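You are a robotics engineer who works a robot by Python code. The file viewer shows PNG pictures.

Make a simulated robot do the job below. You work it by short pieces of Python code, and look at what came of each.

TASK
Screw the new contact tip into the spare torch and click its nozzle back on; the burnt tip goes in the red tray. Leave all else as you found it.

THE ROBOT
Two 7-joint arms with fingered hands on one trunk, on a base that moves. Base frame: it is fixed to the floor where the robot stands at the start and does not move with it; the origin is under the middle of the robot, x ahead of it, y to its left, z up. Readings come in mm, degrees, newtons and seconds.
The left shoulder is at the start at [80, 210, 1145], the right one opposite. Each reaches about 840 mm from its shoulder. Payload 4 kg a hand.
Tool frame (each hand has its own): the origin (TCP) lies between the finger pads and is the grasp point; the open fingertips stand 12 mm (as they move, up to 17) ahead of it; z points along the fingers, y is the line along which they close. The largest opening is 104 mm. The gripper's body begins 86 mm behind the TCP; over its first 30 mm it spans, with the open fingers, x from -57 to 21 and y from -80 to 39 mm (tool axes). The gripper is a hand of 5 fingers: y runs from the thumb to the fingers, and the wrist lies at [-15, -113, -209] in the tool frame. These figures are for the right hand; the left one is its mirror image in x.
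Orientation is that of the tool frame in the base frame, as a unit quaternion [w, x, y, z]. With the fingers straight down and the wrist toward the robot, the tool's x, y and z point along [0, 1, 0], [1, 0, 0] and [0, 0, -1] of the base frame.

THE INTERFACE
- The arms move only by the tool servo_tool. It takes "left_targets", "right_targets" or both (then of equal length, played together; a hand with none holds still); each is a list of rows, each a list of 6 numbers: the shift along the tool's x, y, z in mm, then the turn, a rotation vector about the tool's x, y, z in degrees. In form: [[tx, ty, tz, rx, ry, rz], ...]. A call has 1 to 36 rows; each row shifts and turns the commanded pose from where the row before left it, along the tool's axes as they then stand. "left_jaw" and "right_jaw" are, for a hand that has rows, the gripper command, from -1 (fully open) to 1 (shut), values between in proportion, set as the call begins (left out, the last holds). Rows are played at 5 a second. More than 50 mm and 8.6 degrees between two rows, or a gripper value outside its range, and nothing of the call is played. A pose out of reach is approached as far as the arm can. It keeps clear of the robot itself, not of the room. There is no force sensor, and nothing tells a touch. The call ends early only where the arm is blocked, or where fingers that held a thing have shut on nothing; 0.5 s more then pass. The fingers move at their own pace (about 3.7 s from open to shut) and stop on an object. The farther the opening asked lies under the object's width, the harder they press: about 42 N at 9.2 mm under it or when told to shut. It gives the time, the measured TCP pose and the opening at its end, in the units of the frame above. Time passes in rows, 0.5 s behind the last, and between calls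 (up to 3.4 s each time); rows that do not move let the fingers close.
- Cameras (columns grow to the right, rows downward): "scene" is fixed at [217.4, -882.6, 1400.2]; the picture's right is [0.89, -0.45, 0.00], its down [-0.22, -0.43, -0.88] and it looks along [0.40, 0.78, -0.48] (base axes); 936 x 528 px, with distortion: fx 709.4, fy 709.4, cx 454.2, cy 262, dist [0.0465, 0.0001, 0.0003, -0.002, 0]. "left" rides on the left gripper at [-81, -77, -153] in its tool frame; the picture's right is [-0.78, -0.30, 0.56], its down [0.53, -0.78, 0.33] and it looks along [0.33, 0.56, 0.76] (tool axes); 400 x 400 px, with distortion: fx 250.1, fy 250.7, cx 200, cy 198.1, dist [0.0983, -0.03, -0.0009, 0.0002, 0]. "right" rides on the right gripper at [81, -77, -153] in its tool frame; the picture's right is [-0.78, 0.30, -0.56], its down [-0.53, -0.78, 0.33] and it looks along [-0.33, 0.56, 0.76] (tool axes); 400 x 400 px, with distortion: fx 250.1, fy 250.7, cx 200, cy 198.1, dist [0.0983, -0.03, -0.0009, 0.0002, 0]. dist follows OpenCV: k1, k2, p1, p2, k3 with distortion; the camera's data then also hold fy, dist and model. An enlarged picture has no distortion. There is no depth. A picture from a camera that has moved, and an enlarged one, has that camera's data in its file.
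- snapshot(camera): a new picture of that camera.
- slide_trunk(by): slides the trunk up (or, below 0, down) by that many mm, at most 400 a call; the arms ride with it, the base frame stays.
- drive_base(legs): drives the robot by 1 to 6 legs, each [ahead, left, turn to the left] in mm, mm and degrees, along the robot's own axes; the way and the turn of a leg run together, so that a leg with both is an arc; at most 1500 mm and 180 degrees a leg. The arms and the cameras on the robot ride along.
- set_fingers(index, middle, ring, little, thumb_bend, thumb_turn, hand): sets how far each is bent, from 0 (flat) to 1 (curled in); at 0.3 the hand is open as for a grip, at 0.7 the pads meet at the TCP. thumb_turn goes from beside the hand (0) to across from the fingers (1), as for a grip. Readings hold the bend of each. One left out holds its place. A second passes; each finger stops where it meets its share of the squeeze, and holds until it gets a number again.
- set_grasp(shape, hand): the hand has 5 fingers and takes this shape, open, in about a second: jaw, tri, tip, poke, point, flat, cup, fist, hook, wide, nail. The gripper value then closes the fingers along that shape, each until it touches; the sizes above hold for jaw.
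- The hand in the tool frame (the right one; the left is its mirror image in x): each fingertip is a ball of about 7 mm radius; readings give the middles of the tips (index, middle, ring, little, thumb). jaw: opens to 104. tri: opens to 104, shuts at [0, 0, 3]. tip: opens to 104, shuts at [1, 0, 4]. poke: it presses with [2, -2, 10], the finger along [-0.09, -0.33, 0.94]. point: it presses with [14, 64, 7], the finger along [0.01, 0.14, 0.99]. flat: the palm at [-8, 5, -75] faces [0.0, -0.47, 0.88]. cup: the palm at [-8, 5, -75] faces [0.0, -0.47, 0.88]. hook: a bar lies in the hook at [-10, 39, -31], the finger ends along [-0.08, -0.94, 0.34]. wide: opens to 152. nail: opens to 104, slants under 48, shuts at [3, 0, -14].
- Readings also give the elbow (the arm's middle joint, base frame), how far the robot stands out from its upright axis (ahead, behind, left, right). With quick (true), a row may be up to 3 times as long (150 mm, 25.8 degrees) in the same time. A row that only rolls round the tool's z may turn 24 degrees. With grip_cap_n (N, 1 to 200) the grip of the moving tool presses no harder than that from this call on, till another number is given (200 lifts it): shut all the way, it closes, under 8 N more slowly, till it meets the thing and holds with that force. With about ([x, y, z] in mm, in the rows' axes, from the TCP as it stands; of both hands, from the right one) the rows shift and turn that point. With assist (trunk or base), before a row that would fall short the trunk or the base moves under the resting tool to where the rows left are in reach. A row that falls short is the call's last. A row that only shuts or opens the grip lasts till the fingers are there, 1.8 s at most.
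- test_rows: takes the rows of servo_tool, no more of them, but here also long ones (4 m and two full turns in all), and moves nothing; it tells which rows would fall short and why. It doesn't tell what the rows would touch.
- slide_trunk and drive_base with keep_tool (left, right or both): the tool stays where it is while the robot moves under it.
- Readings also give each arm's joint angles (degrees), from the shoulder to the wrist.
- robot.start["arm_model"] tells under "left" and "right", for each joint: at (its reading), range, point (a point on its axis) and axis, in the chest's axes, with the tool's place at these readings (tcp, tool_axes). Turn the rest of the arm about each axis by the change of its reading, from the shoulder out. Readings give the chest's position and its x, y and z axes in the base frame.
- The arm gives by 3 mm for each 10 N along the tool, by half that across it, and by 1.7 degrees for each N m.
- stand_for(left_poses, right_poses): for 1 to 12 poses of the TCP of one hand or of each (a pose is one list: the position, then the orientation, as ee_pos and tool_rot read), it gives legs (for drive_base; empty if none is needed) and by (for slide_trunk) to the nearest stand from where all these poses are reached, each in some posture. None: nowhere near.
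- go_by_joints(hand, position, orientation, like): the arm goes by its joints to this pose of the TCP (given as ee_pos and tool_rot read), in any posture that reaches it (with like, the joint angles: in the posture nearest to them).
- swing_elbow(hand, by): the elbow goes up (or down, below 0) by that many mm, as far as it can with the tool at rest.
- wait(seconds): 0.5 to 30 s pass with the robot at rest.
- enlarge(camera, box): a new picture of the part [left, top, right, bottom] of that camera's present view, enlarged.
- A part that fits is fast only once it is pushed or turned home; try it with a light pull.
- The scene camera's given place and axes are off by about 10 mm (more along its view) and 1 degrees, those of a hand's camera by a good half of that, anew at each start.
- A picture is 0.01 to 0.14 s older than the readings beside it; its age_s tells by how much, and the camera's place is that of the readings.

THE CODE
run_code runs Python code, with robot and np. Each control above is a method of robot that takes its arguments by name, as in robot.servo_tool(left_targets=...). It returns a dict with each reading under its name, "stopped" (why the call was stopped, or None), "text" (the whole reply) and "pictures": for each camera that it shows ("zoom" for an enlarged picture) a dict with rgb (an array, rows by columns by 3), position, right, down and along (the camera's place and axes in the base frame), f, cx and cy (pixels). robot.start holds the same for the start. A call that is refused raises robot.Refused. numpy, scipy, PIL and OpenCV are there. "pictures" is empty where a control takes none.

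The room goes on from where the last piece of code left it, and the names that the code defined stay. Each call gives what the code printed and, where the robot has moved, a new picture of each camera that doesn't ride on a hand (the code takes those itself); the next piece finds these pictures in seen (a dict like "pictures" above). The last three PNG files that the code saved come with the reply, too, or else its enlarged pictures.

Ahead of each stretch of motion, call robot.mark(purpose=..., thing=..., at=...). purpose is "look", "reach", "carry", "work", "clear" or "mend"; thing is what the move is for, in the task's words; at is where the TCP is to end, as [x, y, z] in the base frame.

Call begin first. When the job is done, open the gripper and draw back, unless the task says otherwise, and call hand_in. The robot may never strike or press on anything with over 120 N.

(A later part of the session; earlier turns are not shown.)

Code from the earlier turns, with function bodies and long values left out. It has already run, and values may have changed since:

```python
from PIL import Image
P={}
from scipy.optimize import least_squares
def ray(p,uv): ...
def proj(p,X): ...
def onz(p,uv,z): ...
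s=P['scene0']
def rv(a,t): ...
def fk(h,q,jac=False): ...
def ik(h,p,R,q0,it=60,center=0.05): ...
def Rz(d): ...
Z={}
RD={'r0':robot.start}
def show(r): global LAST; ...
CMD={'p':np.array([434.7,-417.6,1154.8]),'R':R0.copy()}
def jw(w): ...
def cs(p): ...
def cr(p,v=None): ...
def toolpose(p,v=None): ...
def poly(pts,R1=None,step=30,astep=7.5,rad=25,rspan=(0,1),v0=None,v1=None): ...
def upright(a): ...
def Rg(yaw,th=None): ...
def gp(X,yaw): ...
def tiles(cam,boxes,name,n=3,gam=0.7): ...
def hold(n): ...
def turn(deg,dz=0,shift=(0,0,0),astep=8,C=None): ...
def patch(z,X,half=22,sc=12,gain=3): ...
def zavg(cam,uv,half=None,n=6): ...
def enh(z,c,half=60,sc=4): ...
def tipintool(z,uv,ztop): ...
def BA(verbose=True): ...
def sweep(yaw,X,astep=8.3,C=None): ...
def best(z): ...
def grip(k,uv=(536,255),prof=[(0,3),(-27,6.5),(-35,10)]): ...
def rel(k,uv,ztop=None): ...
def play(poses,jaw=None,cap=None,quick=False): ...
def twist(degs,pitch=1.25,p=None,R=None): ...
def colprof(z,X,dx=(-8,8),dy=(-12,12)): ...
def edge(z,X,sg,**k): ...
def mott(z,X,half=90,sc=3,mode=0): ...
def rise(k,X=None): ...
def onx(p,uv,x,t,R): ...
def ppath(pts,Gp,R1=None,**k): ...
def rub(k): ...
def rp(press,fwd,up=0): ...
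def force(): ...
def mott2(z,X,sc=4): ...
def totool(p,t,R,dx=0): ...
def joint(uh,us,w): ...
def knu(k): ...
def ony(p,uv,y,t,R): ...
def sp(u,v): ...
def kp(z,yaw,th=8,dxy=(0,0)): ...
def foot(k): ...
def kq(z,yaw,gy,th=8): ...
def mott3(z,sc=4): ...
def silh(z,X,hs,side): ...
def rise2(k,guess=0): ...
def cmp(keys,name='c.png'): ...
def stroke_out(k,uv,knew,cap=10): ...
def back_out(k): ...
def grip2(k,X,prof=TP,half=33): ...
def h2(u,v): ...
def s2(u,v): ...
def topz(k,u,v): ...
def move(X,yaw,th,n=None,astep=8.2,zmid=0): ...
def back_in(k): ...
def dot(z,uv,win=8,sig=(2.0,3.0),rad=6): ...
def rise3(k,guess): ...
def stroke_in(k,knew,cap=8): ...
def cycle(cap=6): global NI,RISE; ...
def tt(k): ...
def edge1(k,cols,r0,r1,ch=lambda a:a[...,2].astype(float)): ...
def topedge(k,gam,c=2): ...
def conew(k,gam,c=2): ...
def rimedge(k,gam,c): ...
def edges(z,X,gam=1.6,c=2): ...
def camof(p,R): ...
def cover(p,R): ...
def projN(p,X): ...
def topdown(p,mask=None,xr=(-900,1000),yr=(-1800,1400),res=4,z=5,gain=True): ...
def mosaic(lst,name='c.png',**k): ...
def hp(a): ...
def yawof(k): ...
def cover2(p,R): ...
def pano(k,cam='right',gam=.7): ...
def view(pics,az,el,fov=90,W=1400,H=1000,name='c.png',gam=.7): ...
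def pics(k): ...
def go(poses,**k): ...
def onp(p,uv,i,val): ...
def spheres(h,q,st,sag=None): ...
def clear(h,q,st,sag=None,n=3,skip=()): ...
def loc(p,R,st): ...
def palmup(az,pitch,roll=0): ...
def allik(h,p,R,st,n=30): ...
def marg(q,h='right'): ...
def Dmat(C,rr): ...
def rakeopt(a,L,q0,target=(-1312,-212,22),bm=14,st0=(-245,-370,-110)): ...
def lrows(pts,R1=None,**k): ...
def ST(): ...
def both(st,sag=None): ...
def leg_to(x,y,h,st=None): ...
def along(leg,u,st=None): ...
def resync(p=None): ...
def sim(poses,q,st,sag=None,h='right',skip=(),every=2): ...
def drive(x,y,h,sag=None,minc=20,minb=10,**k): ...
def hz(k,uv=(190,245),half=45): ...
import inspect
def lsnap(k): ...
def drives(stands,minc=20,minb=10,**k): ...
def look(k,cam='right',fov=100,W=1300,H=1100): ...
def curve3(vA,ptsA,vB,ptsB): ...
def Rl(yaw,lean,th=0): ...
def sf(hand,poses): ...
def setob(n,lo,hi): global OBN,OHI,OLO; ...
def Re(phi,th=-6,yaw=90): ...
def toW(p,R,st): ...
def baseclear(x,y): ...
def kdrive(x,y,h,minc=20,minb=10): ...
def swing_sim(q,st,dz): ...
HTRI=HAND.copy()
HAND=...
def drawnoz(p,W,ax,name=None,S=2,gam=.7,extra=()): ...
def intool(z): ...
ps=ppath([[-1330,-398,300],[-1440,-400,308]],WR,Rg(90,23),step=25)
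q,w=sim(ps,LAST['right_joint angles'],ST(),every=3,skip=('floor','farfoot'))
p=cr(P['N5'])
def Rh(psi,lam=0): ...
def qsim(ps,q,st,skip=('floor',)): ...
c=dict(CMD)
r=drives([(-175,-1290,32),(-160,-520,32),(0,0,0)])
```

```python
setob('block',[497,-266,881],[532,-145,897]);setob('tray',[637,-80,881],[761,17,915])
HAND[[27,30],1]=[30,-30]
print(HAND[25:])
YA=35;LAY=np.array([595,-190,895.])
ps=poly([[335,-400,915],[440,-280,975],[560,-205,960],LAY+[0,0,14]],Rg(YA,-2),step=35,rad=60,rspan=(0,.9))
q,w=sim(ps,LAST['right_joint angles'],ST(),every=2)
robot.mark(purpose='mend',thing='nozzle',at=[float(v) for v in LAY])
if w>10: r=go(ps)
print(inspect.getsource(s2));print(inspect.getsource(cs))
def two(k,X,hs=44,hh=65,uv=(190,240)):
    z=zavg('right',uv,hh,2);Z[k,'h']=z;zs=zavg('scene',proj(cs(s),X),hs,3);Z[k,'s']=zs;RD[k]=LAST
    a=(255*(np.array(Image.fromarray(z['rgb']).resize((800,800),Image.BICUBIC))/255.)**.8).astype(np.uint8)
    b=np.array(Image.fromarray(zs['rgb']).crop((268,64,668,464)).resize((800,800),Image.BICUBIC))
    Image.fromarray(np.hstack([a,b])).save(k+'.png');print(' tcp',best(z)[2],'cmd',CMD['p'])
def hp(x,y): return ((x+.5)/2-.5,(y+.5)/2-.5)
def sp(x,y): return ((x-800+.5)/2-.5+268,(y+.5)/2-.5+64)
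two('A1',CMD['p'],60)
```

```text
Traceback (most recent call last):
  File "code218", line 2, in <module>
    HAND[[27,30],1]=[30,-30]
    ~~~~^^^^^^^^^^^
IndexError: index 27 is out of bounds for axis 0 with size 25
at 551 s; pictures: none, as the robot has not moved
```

```python
HAND[[19,22],1]=[30,-30]
print(HAND[17:])
YA=35;LAY=np.array([595,-190,895.])
ps=poly([[335,-400,915],[440,-280,975],[560,-205,960],LAY+[0,0,14]],Rg(YA,-2),step=35,rad=60,rspan=(0,.9))
q,w=sim(ps,LAST['right_joint angles'],ST(),every=2)
robot.mark(purpose='mend',thing='nozzle',at=[float(v) for v in LAY])
if w>10: r=go(ps)
def two(k,X,hs=44,hh=65,uv=(190,240)):
    z=zavg('right',uv,hh,2);Z[k,'h']=z;zs=zavg('scene',proj(cs(s),X),hs,3);Z[k,'s']=zs;RD[k]=LAST
    a=(255*(np.array(Image.fromarray(z['rgb']).resize((800,800),Image.BICUBIC))/255.)**.8).astype(np.uint8)
    b=np.array(Image.fromarray(zs['rgb']).crop((268,64,668,464)).resize((800,800),Image.BICUBIC))
    Image.fromarray(np.hstack([a,b])).save(k+'.png');print(' tcp',best(z)[2],'cmd',CMD['p'],zs['rgb'].shape)
def hp(x,y): return ((x+.5)/2-.5,(y+.5)/2-.5)
def sp(x,y): return ((x-800+.5)/2-.5+268,(y+.5)/2-.5+64)
two('A1',CMD['p'],60)
```

```text
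[[  6.  58. -40.  10.]
 [  3.  58. -18.   9.]
 [  0.  30.   4.   8.]
 [ -9.  25. -28.  10.]
 [ -9.   0. -35.  10.]
 [  0. -30.   2.   8.]
 [  0. -58. -20.  11.]
 [  0. -58. -50.  15.]]
[ 249. -438.  718.] [  2.  -9.  50.  87.  12. -67. -19.] 0 [(136, 'bench', 15), (203, 'bthings', 15), (211, 'block', 25)]
[ 267. -430.  760.] [  1.  -9.  50.  94.  15. -74. -23.] 0 [(105, 'bench', 18), (182, 'bthings', 14), (206, 'block', 25)]
[ 293. -419.  819.] [  0.  -5.  51. 103.  16. -85. -30.] 0 [(76, 'bench', 18), (158, 'bthings', 17), (191, 'thandle', 18)]
[ 321. -405.  880.] [  0.   4.  53. 110.  15. -98. -39.] 0 [(53, 'bench', 28), (147, 'bthings', 16), (163, 'thandle', 28)]
[ 358. -373.  927.] [  -1.   11.   50.  114.   14. -106.  -41.] 0 [(49, 'bench', 29), (127, 'thandle', 28), (128, 'block', 29)]
[ 400. -326.  952.] [  -6.   15.   44.  115.   14. -107.  -40.] 0 [(56, 'bench', 30), (81, 'block', 29), (91, 'thandle', 28)]
[ 447. -279.  969.] [ -10.   20.   39.  112.   14. -106.  -40.] 0 [(61, 'block', 30), (61, 'torch', 16), (70, 'thandle', 16)]
[ 503. -240.  967.] [ -12.   26.   35.  102.   14. -100.  -44.] 0 [(37, 'torch', 14), (57, 'block', 30), (59, 'thandle', 20)]
[ 557. -209.  949.] [-12.  30.  32.  89.  16. -92. -51.] 0 [(40, 'block', 33), (47, 'torch', 12), (56, 'bench', 33)]
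[ 587. -193.  920.] [-13.  32.  31.  80.  14. -84. -51.] 0 [(27, 'bench', 33), (28, 'block', 33), (38, 'card', 16)]
[ 595. -190.  909.] [-13.  33.  31.  77.  14. -81. -52.] 0 [(16, 'bench', 33), (22, 'block', 34), (31, 'card', 16)]
t 555.8 stopped None pos [595.5, -192.4, 907.2] yaw 35.0 z [0.031, 0.02, -0.999] w 46.9
 tips [[0.4, 29.7, 3.6], [-8.6, -1.5, -59.8], [-25.1, -4.9, -65.0], [-37.2, -5.1, -71.0], [0.3, -30.1, 3.1]] bend [0.52, 1.0, 1.0, 1.0, 0.52, 1.0]
 q [-12.6, 32.3, 30.4, 78.2, 14.6, -81.8, -51.7] elbow [235.1, -176.8, 1011.6] chest [21.2, -7.5, 1274.2]
 tcp [ 595.98 -191.74  907.5 ] cmd [ 595. -190.  909.] (526, 936, 3)
at 556 s; pictures: scene, A1.png
```

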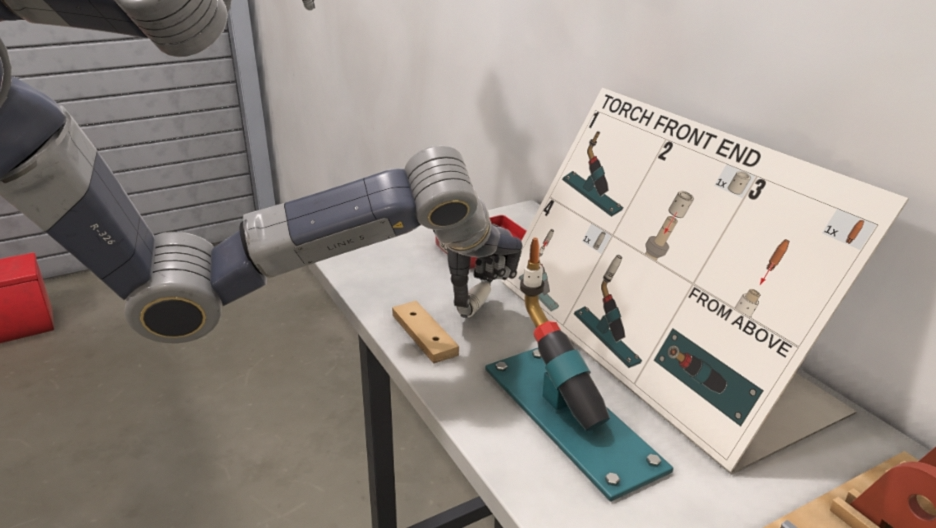

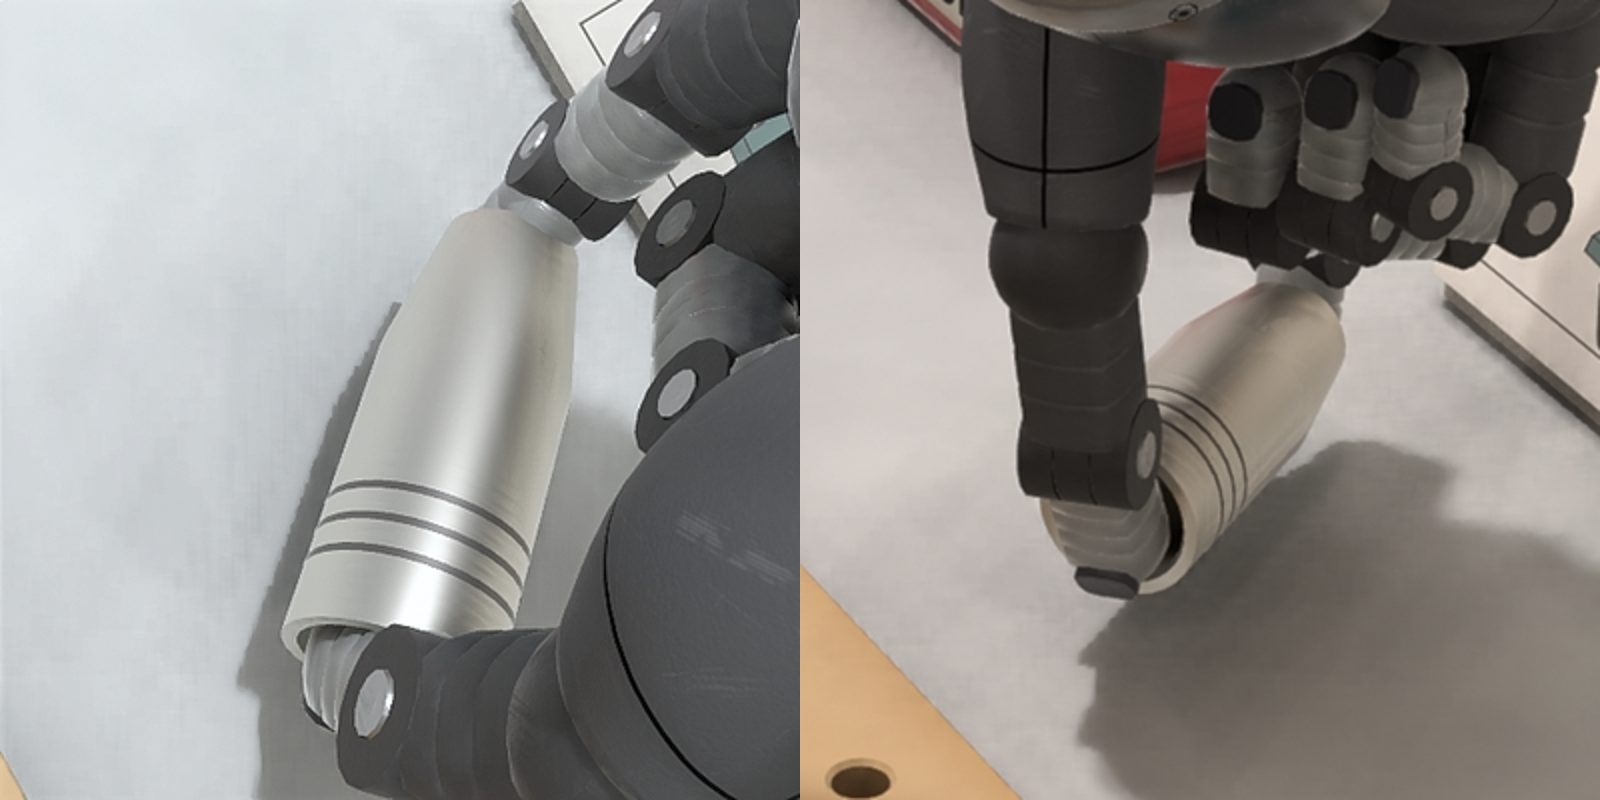

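```python
def sdf2(h,r,R0_=12.9,L=60,R1_=9.4,T=20):
    V_=np.array([[0,-R0_],[0,R0_],[L-T,R0_],[L,R1_],[L,-R1_]],float);Pn=np.c_[h,r];dm=np.full(len(Pn),1e9);ins=np.ones(len(Pn),bool)
    for a,b in zip(V_[:-1],V_[1:]):
        e=b-a;u=np.clip((Pn-a)@e/(e@e),0,1);dm=np.minimum(dm,np.linalg.norm(Pn-a-u[:,None]*e,axis=1));ins&=(e[0]*(Pn-a)[:,1]-e[1]*(Pn-a)[:,0])<0
    return np.where(ins,-dm,dm)
def fitnoz(sil,W0,a0,rim=(),free=False,dims=(12.9,60,9.4),ring=()):
    a0=np.array(a0,float)/np.linalg.norm(a0);e1=np.cross(a0,[.3,.5,.8]);e1/=np.linalg.norm(e1);e2=np.cross(a0,e1);W0=np.array(W0,float)
    S=[ray(p,uv) for p,uv in sil];M=[ray(p,uv) for p,uv in rim]
    def un(x): a=a0+(x[3]*e1+x[4]*e2)/57.3;return W0+x[:3],a/np.linalg.norm(a),(np.array(dims)+x[5:8] if free else dims)
    def f(x):
        W,a,dm=un(x);res=[]
        for o,d in S:
            t=(W+30*a-o)@d+np.linspace(-45,45,901);X=o+t[:,None]*d-W;h=X@a;res.append(sdf2(h,np.linalg.norm(X-h[:,None]*a,axis=1),*dm).min())
        for o,d in M:
            u=np.cross(a,e1);u/=np.linalg.norm(u);v=np.cross(a,u);an=np.linspace(0,6.2832,1441);C=W+dm[0]*(np.cos(an)[:,None]*u+np.sin(an)[:,None]*v)
            sg=np.sign(np.linalg.norm(o+(W-o)@a/(d@a)*d-W)-dm[0]);res.append(sg*np.linalg.norm(np.cross(C-o,d),axis=1).min())
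        return np.r_[res,x*.004]
    o=least_squares(f,np.zeros(8 if free else 5)+.01,diff_step=None,x_scale=1,jac=lambda x:np.array([(f(x+.05*e)-f(x-.05*e))/.1 for e in np.eye(len(x))]).T)
    W,a,dm=un(o.x);print('W',W,'axis',np.round(a,3).tolist(),'dims',dm,'res',np.round(o.fun[:-len(o.x)],2));return W,a
zh=cr(Z['A1','h']);zs=cs(Z['A1','s'])
sil=[(zh,hp(*u)) for u in [(297,587),(330,489),(370,370),(410,292),(440,240),(577,290),(573,370),(555,465),(530,560),(490,208),(530,217),(562,238)]]+[(zs,sp(*u)) for u in [(1215,545),(1270,478),(1300,440),(1335,375),(1160,357),(1215,311),(1320,298),(1285,286)]]
rim=[(zh,hp(*u)) for u in [(280,638),(320,617),(360,622)]]+[(zs,sp(*u)) for u in [(1197,545),(1165,592),(1041,515),(1180,488)]]
t,R=toolpose(Z['A1','h']);W,a=fitnoz(sil,t+R@[0,-30,0],R[:,1],rim,free=True);print(R.T@(W-t),R.T@a,t)
W,a=fitnoz(sil,t+R@[0,-30,0],R[:,1],rim);print(R.T@(W-t),R.T@a)
```

```text
W [ 571.09 -208.45  906.45] axis [0.818, 0.575, -0.012] dims [12.91 61.7   8.52] res [-0.31 -0.15  0.08  0.11  0.61  0.92  0.47  0.59  0.54  0.32  0.14  0.15  0.37 -0.44 -1.05 -0.47 -0.66 -0.31 -0.88 -0.93 -0.39  0.55  0.58 -0.17  0.68  0.76
 -0.59]
[  0.24 -30.77   0.2 ] [0.   1.   0.05] [ 596.46 -191.09  907.8 ]
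W [ 571.35 -208.24  906.22] axis [0.817, 0.577, -0.001] dims (12.9, 60, 9.4) res [-0.41 -0.21  0.07  0.04  0.14  0.36  0.52  0.6   0.61  0.7   0.6   0.35  0.34 -0.32 -0.82 -0.63 -0.8  -0.53 -0.9  -1.32 -0.37  0.35  0.43 -0.31  0.66  0.89
 -0.62]
[  0.26 -30.44   0.45] [0.01 1.   0.04]
at 556 s; pictures: none, as the robot has not moved
```

```python
robot.mark(purpose='mend',thing='nozzle',at=[595,-190,896.8])
p0=CMD['p'].copy()
r=go([(p0-[0,0,d],CMD['R']) for d in (4,8,11,12.2)])
two('A2',CMD['p'],60)
```

```text
t 556.9 stopped None pos [595.8, -190.9, 895.5] yaw 35.0 z [0.03, 0.023, -0.999] w 46.9
 tips [[0.4, 29.7, 3.6], [-8.6, -1.5, -59.8], [-25.1, -4.9, -65.0], [-37.2, -5.1, -71.0], [0.3, -30.1, 3.1]] bend [0.52, 1.0, 1.0, 1.0, 0.52, 1.0]
 q [-12.6, 31.6, 30.5, 76.7, 15.1, -79.9, -52.4] elbow [231.4, -177.9, 1009.9] chest [21.2, -7.5, 1274.3]
 tcp [ 595.85 -190.67  895.14] cmd [ 595.  -190.   896.8] (526, 936, 3)
at 557 s; pictures: scene, A2.png
```

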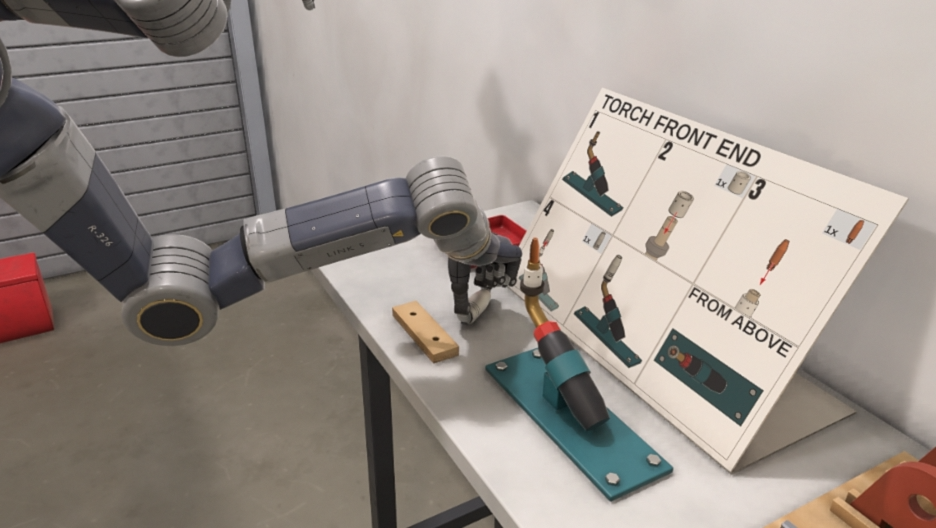

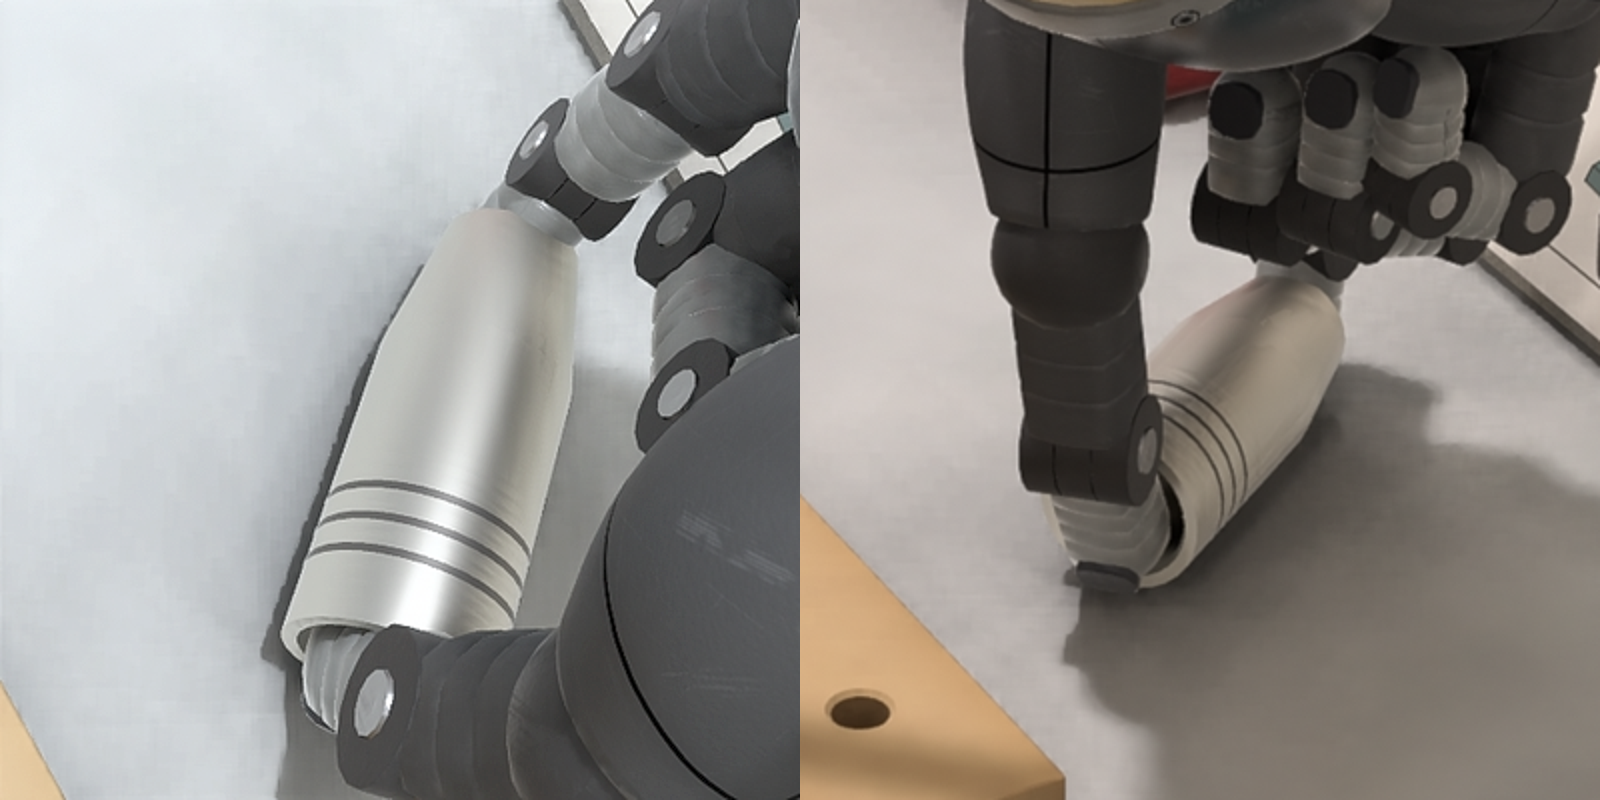

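```python
r=play(hold(3),jaw=jw(53))
two('A3',CMD['p'],60)
```

```text
t 558.3 stopped None pos [595.9, -190.9, 895.9] yaw 35.0 z [0.03, 0.023, -0.999] w 51.6
 tips [[0.6, 33.1, 4.0], [-8.6, -1.5, -59.8], [-25.1, -4.9, -65.0], [-37.2, -5.1, -71.0], [0.0, -32.4, 2.7]] bend [0.49, 1.0, 1.0, 1.0, 0.5, 1.0]
 q [-12.6, 31.7, 30.5, 76.8, 15.1, -79.9, -52.3] elbow [231.4, -177.9, 1009.9] chest [21.1, -7.5, 1274.3]
 tcp [ 595.94 -190.69  895.47] cmd [ 595.  -190.   896.8] (526, 936, 3)
at 558 s; pictures: scene, A3.png
```

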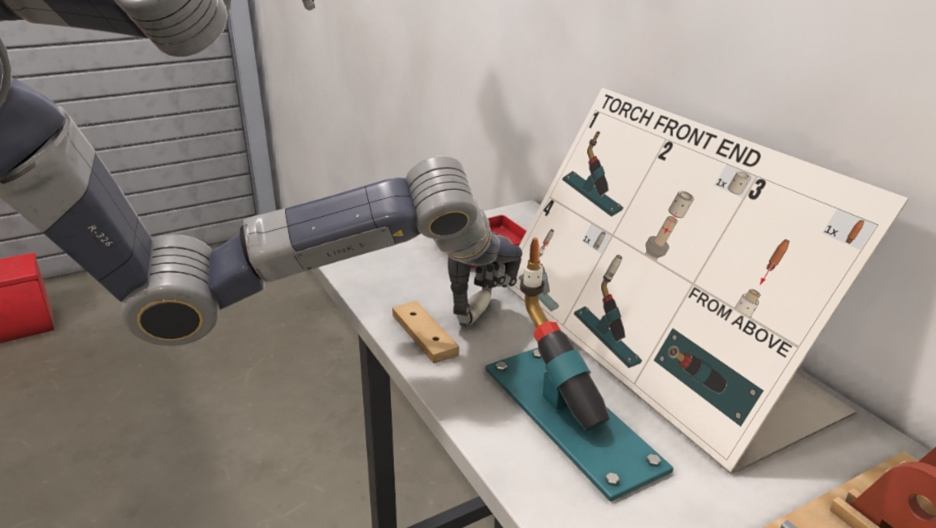

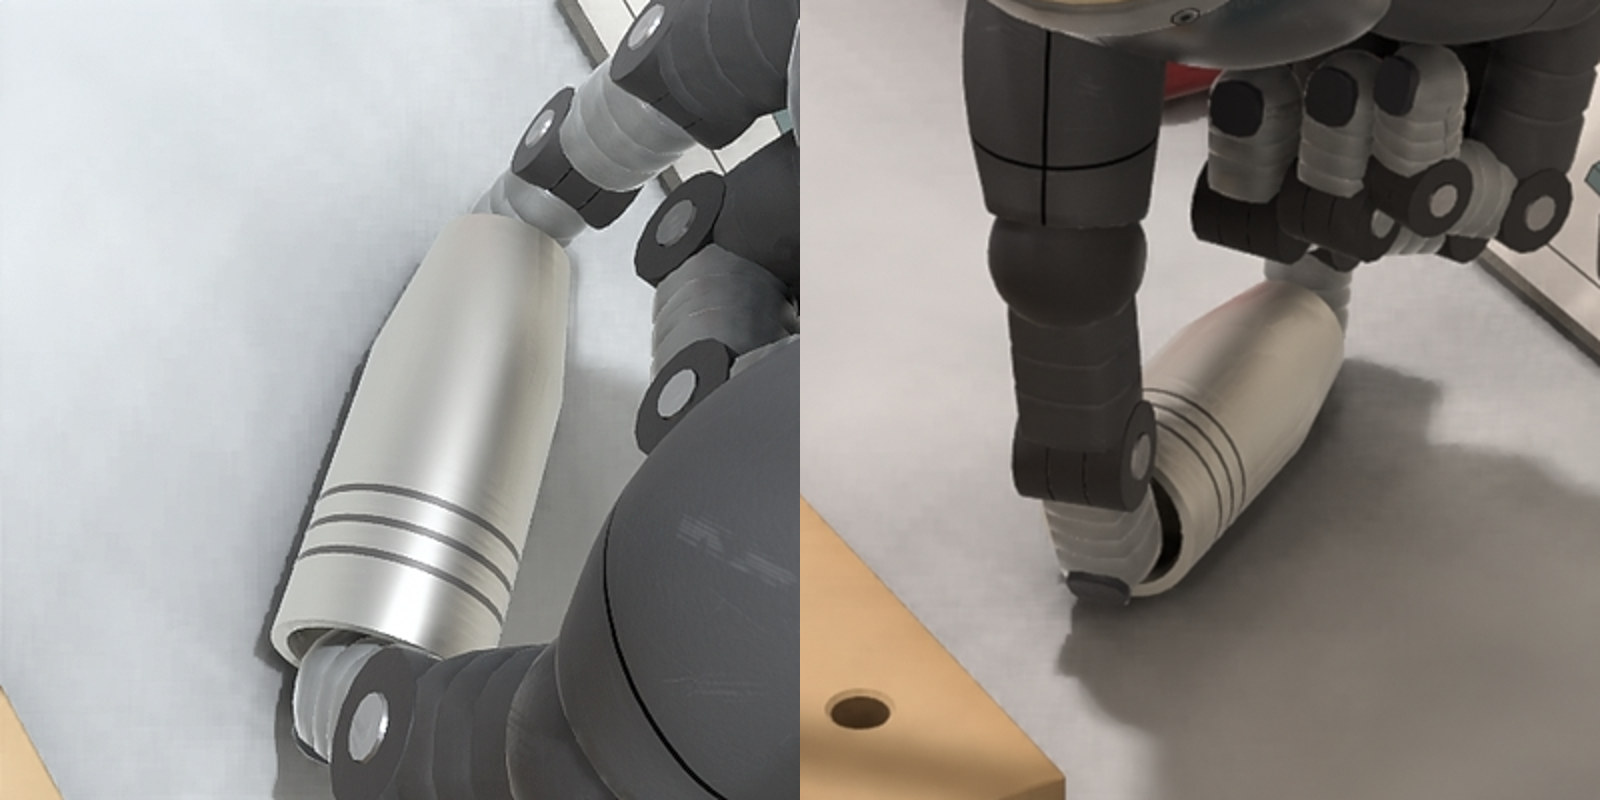

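```python
r=play(hold(4),jaw=jw(78))
two('A4',CMD['p'],60)
```

```text
t 559.8 stopped None pos [595.9, -190.9, 896.0] yaw 35.0 z [0.03, 0.023, -0.999] w 79.3
 tips [[0.2, 45.9, 4.2], [-8.2, -3.9, -47.7], [-24.9, -7.3, -54.7], [-37.4, -9.0, -62.3], [0.2, -46.6, 3.0]] bend [0.4, 0.93, 0.95, 0.96, 0.4, 0.99]
 q [-12.6, 31.7, 30.5, 76.8, 15.1, -79.9, -52.3] elbow [231.4, -177.9, 1009.9] chest [21.0, -7.5, 1274.3]
 tcp [ 595.93 -190.64  895.61] cmd [ 595.  -190.   896.8] (526, 936, 3)
at 560 s; pictures: scene, A4.png
```

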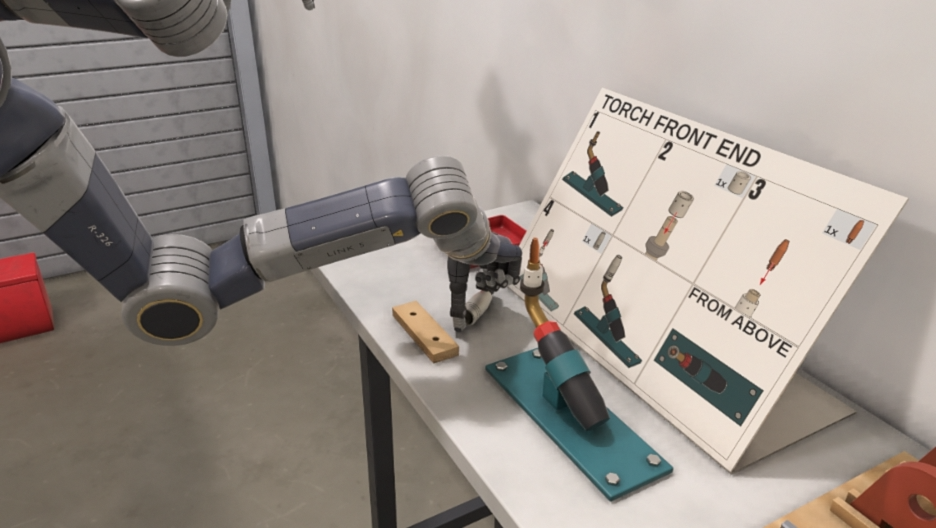

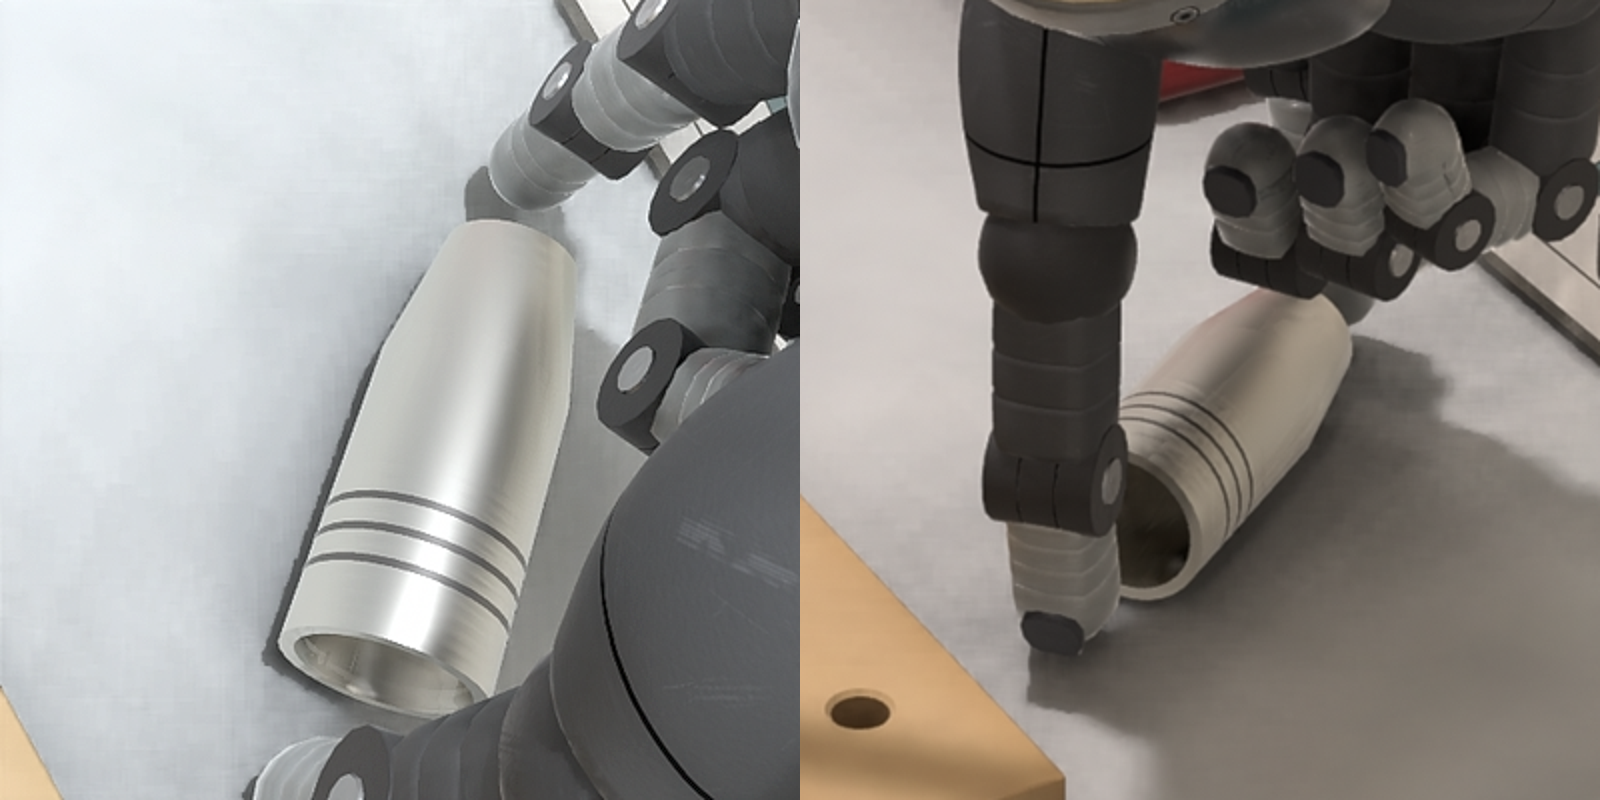

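```python
a0=Rz(35)@[1,0,0];GC=np.array([596.5,-192,930.])-6*a0
ps=poly([CMD['p']+[0,0,18],GC],Rg(-55,0),rad=8,astep=8.3,rspan=(.12,1),v0=3,v1=2)
print(len(ps));q,w=sim(ps,LAST['right_joint angles'],ST(),every=3,skip=('bench',))
robot.mark(purpose='reach',thing='nozzle',at=[float(GC[0]),float(GC[1]),898])
if w>10:
    r=go(ps);r=robot.set_grasp(shape='tri',hand='right');show(r);HAND=HTRI.copy()
two('A5',[596,-191,900],60,75,(170,235))
```

```text
13
[ 595. -190.  899.] [-13.  32.  30.  77.  15. -80. -52.] 0 [(14, 'block', 34), (31, 'card', 16), (36, 'torch', 10)]
[ 595. -190.  907.] [-19.  28.  31.  83.   4. -74. -29.] 0 [(18, 'block', 34), (31, 'card', 29), (63, 'torch', 11)]
[ 595. -191.  915.] [-28.  28.  32.  86. -15. -72.   1.] 0 [(26, 'block', 34), (27, 'card', 28), (64, 'torch', 16)]
[ 593. -193.  923.] [-33.  32.  33.  83. -35. -77.  28.] 0 [(34, 'block', 33), (34, 'card', 28), (55, 'torch', 16)]
[ 592. -195.  930.] [-36.  39.  34.  75. -51. -85.  52.] 0 [(44, 'block', 33), (50, 'card', 28), (55, 'torch', 16)]
t 562.8 stopped None pos [592.0, -198.0, 929.3] yaw -55.1 z [0.001, -0.002, -1.0] w 79.3
 tips [[0.2, 45.9, 4.2], [-8.2, -3.9, -47.7], [-24.9, -7.3, -54.7], [-36.2, -9.6, -61.5], [0.2, -46.6, 3.0]] bend [0.4, 0.93, 0.95, 0.96, 0.4, 0.99]
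 q [-35.9, 39.0, 34.8, 75.3, -52.0, -85.0, 51.7] elbow [229.6, -107.1, 1031.9] chest [20.7, -5.9, 1274.3]
t 563.7 stopped None pos [591.9, -197.9, 929.3] yaw -55.0 z [0.001, -0.002, -1.0] w 96.0
 tips [[8.4, 58.3, 3.0], [-9.3, 55.7, 4.0], [-24.9, -7.3, -54.7], [-36.2, -9.6, -61.5], [0.1, -59.3, 1.1]] bend [0.31, 0.32, 0.95, 0.96, 0.34, 0.97]
 q [-35.9, 39.0, 34.7, 75.3, -51.9, -84.9, 51.5] elbow [229.6, -107.1, 1031.9] chest [20.4, -6.2, 1274.3]
 tcp [ 591.93 -196.77  929.26] cmd [ 591.59 -195.44  930.  ] (526, 936, 3)
at 564 s; pictures: scene, A5.png
```

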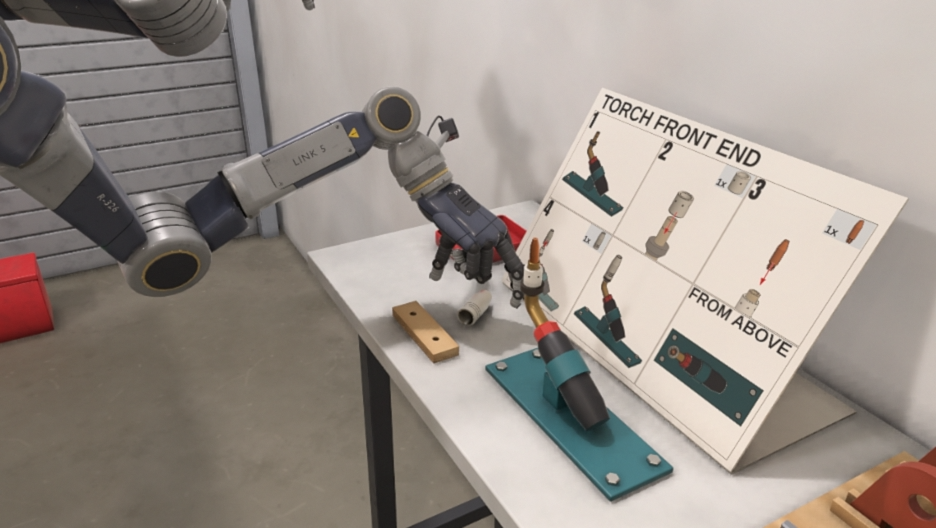

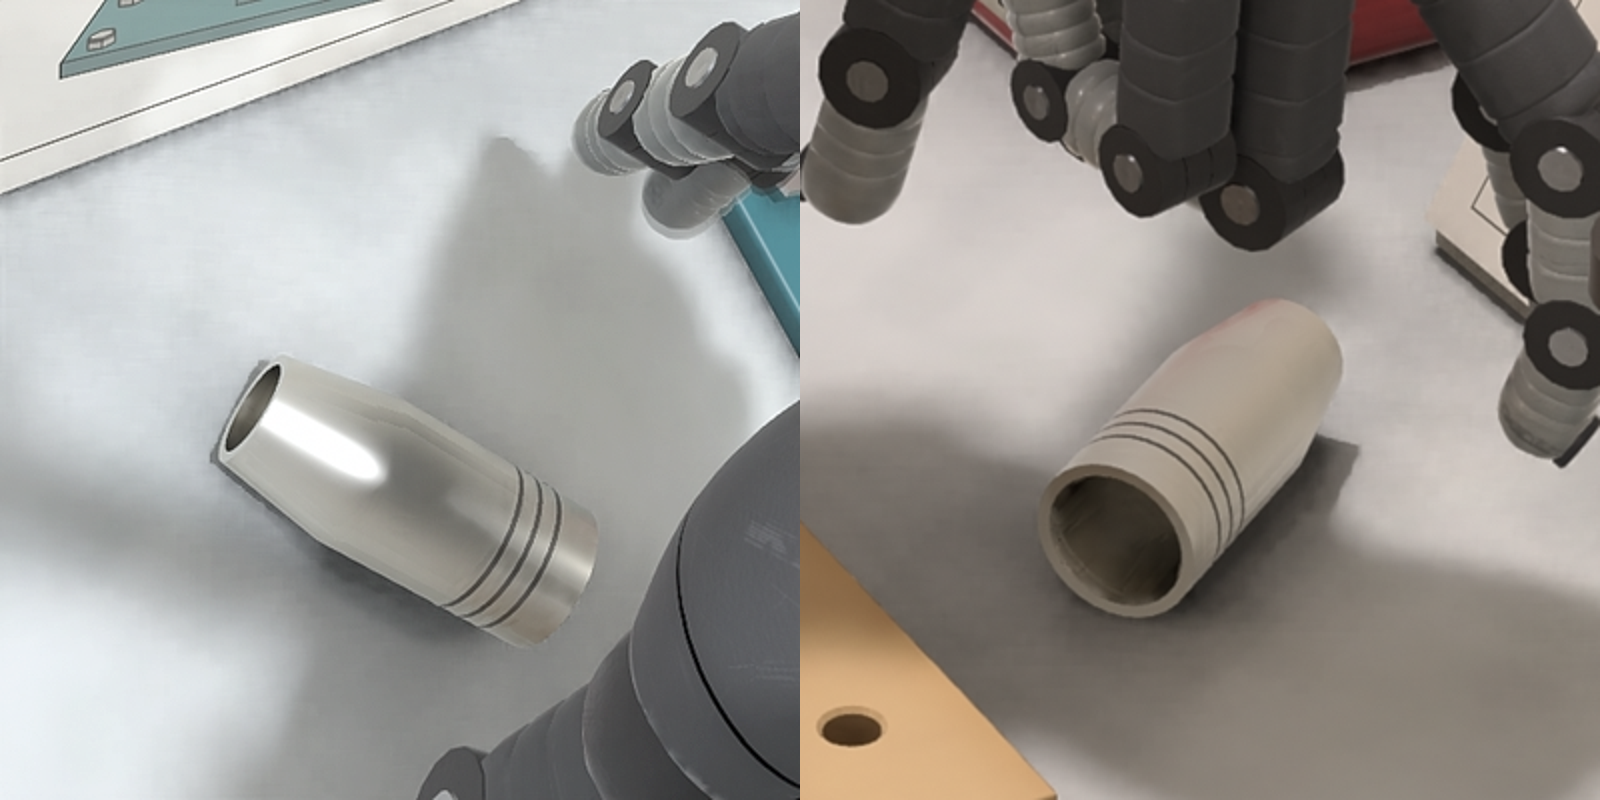

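```python
zh=cr(Z['A5','h']);zs=cs(Z['A5','s'])
sil=[(zh,hp(*u)) for u in [(300,361),(385,392),(440,422),(517,465),(575,498),(240,480),(310,534),(380,572),(442,605),(510,641)]]+[(zs,sp(*u)) for u in [(1093,436),(1128,401),(1165,362),(1210,329),(1250,304),(1285,300),(1325,323),(1342,365),(1322,420),(1290,477),(1243,524),(1200,569)]]
rim=[(zh,hp(*u)) for u in [(598,530),(587,582),(560,626)]]+[(zs,sp(*u)) for u in [(1038,520),(1097,465),(1160,491),(1196,560),(1138,617),(1072,590)]]
W,a=fitnoz(sil,[571,-208,894],a0,rim,free=True)
W,a=fitnoz(sil,[571,-208,894],a0,rim)
t,R=toolpose(Z['A5','h']);print(t,R.T@(W-t),R.T@a)
Image.fromarray(np.hstack([drawnoz(zh,W,a),drawnoz(zs,W,a,gam=1)[128:928,536:1336]])).save('z.png')
```

```text
W [ 571.18 -209.23  893.06] axis [0.811, 0.585, -0.018] dims [12.91 61.12  9.65] res [-0.08 -0.1  -0.09  0.07  0.1  -0.11 -0.09  0.05  0.17  0.28  0.05 -0.12 -0.09 -0.    0.08 -0.    0.09 -0.04  0.12  0.32 -0.26 -0.57 -0.06  0.07  0.23 -0.2
 -0.26  0.07  0.5   0.1  -0.06]
W [ 571.38 -209.    892.9 ] axis [0.813, 0.583, -0.006] dims (12.9, 60, 9.4) res [-0.04 -0.13 -0.22  0.07  0.21  0.49  0.23  0.14  0.17  0.19  0.04 -0.18 -0.2   0.02  0.17  0.21  0.43  0.35  0.44  0.43 -0.2  -0.56  0.16  0.28  0.46 -0.1
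 -0.22  0.1   0.46  0.2   0.13]
[ 591.97 -195.63  929.22] [-24.47  -0.92  36.36] [ 1.   -0.01  0.  ]
at 564 s; pictures: z.png
```

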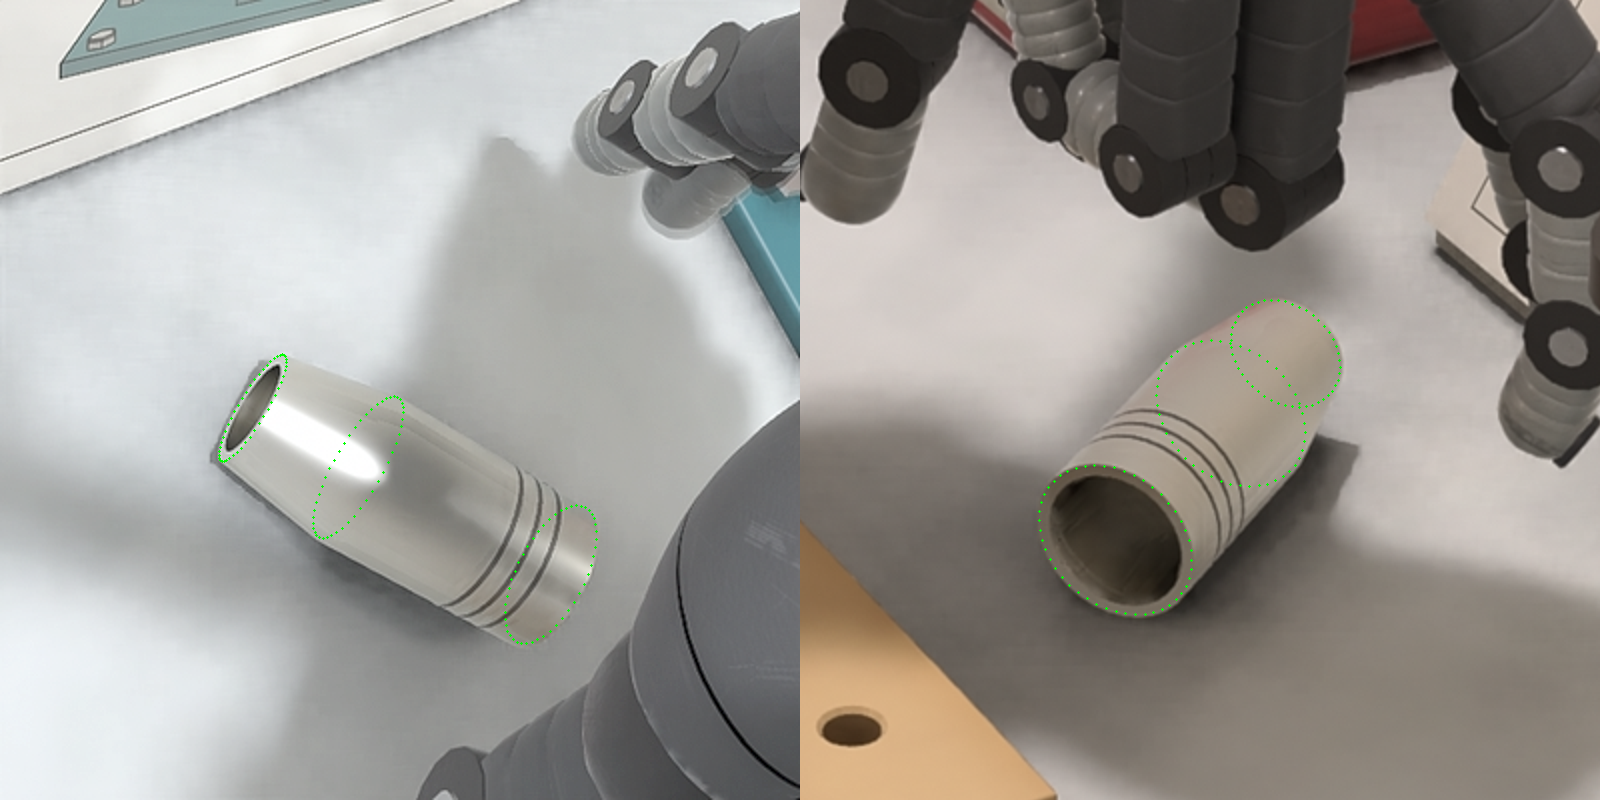

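```python
DIM=(13,61,9.7)
tg=CMD['p']+R@[1.5,-0.9,33.8];robot.mark(purpose='reach',thing='nozzle',at=[float(v) for v in tg])
r=go(poly([tg],Rg(-54.3,0),step=6),jaw=jw(36),cap=6)
two('A6',[596,-191,900],60,65,(185,235))
```

```text
t 566.4 stopped None pos [594.2, -194.8, 896.2] yaw -54.4 z [-0.004, -0.001, -1.0] w 35.9
 tips [[7.6, 25.9, 3.3], [-8.7, 24.0, 3.9], [-24.9, -7.3, -54.7], [-36.6, -7.6, -62.5], [0.0, -26.3, 2.9]] bend [0.56, 0.57, 0.95, 0.96, 0.56, 1.0]
 q [-35.8, 36.7, 34.9, 71.8, -50.9, -80.9, 55.0] elbow [224.4, -114.0, 1023.5] chest [20.4, -6.1, 1274.3]
 tcp [ 594.   -194.95  896.19] cmd [ 592.24 -193.87  896.2 ] (526, 936, 3)
at 566 s; pictures: scene, A6.png
```

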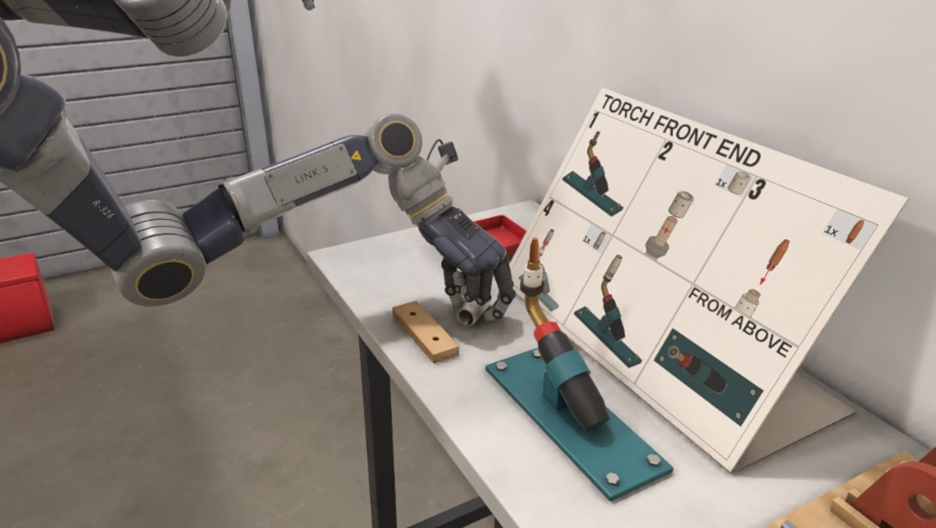

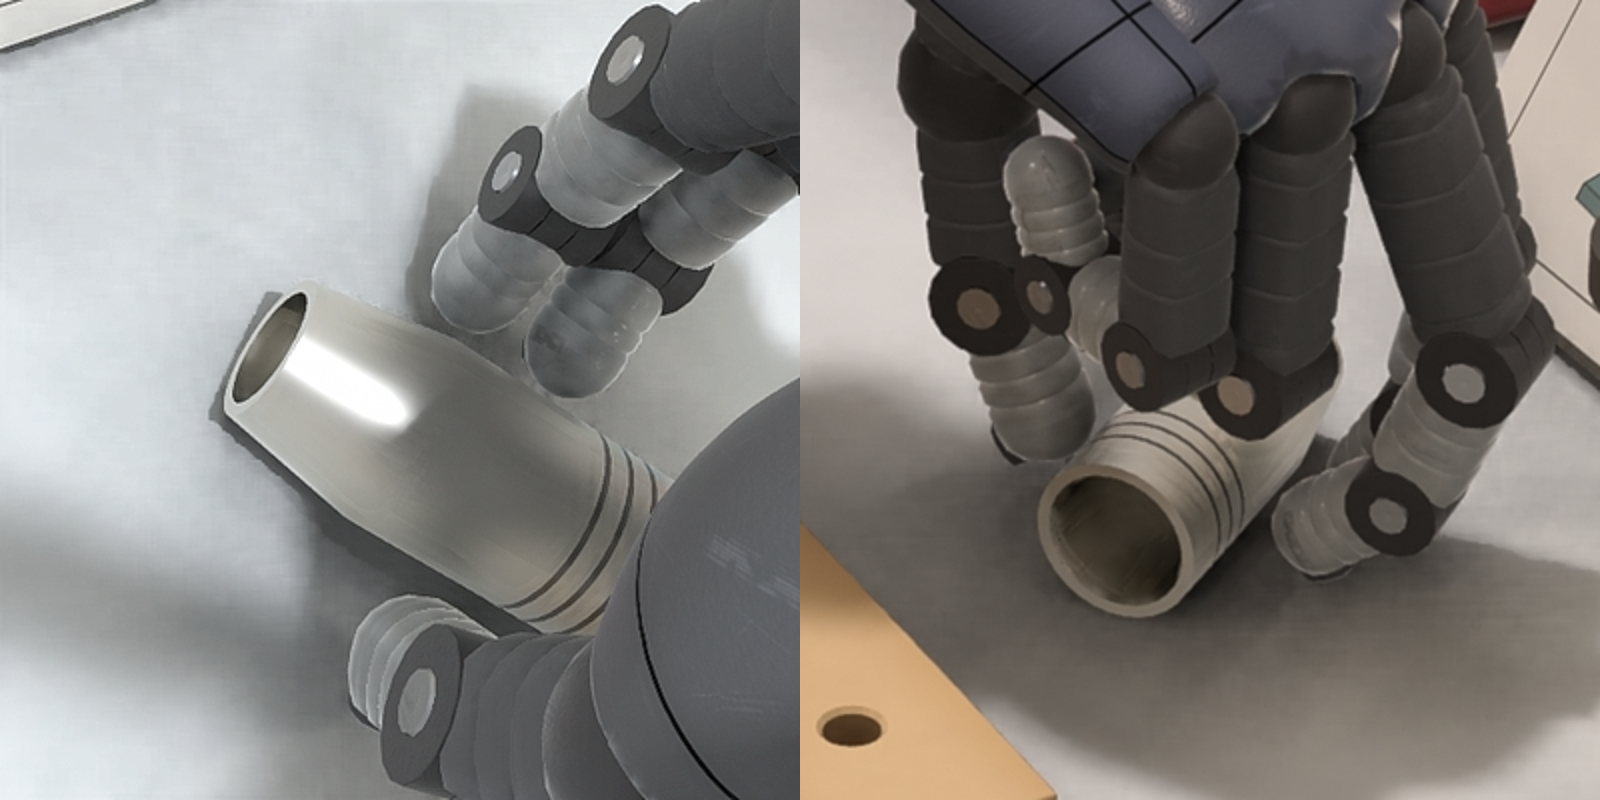

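```python
r=play([(CMD['p']+CMD['R']@[0,-.8,.4],CMD['R'])]*6,jaw=1,cap=6)
two('A7',[596,-191,900],60,65,(185,235))
if 22<r['right_width']<28:
    p0=CMD['p'].copy();robot.mark(purpose='carry',thing='nozzle',at=[587.5,-332,1100])
    r=go([(p0+[0,0,d],CMD['R']) for d in (3,8,14,19)])
    two('A8',[596,-191,919],60,65,(185,235))
```

```text
t 568.5 stopped None pos [593.4, -194.8, 894.8] yaw -54.5 z [-0.004, -0.001, -1.0] w 19.8
 tips [[8.9, 17.0, 3.9], [-9.7, 17.4, 4.1], [-24.7, -5.0, -63.8], [-37.2, -6.3, -69.2], [-0.3, -19.8, 2.9]] bend [0.62, 0.63, 1.0, 1.0, 0.62, 1.0]
 q [-35.9, 36.5, 34.9, 72.0, -50.8, -80.9, 55.0] elbow [223.0, -110.2, 1021.0] chest [20.4, -6.2, 1274.3]
 tcp [ 592.94 -194.79  894.84] cmd [ 591.78 -193.22  895.8 ] (526, 936, 3)
at 569 s; pictures: scene, A7.png
```

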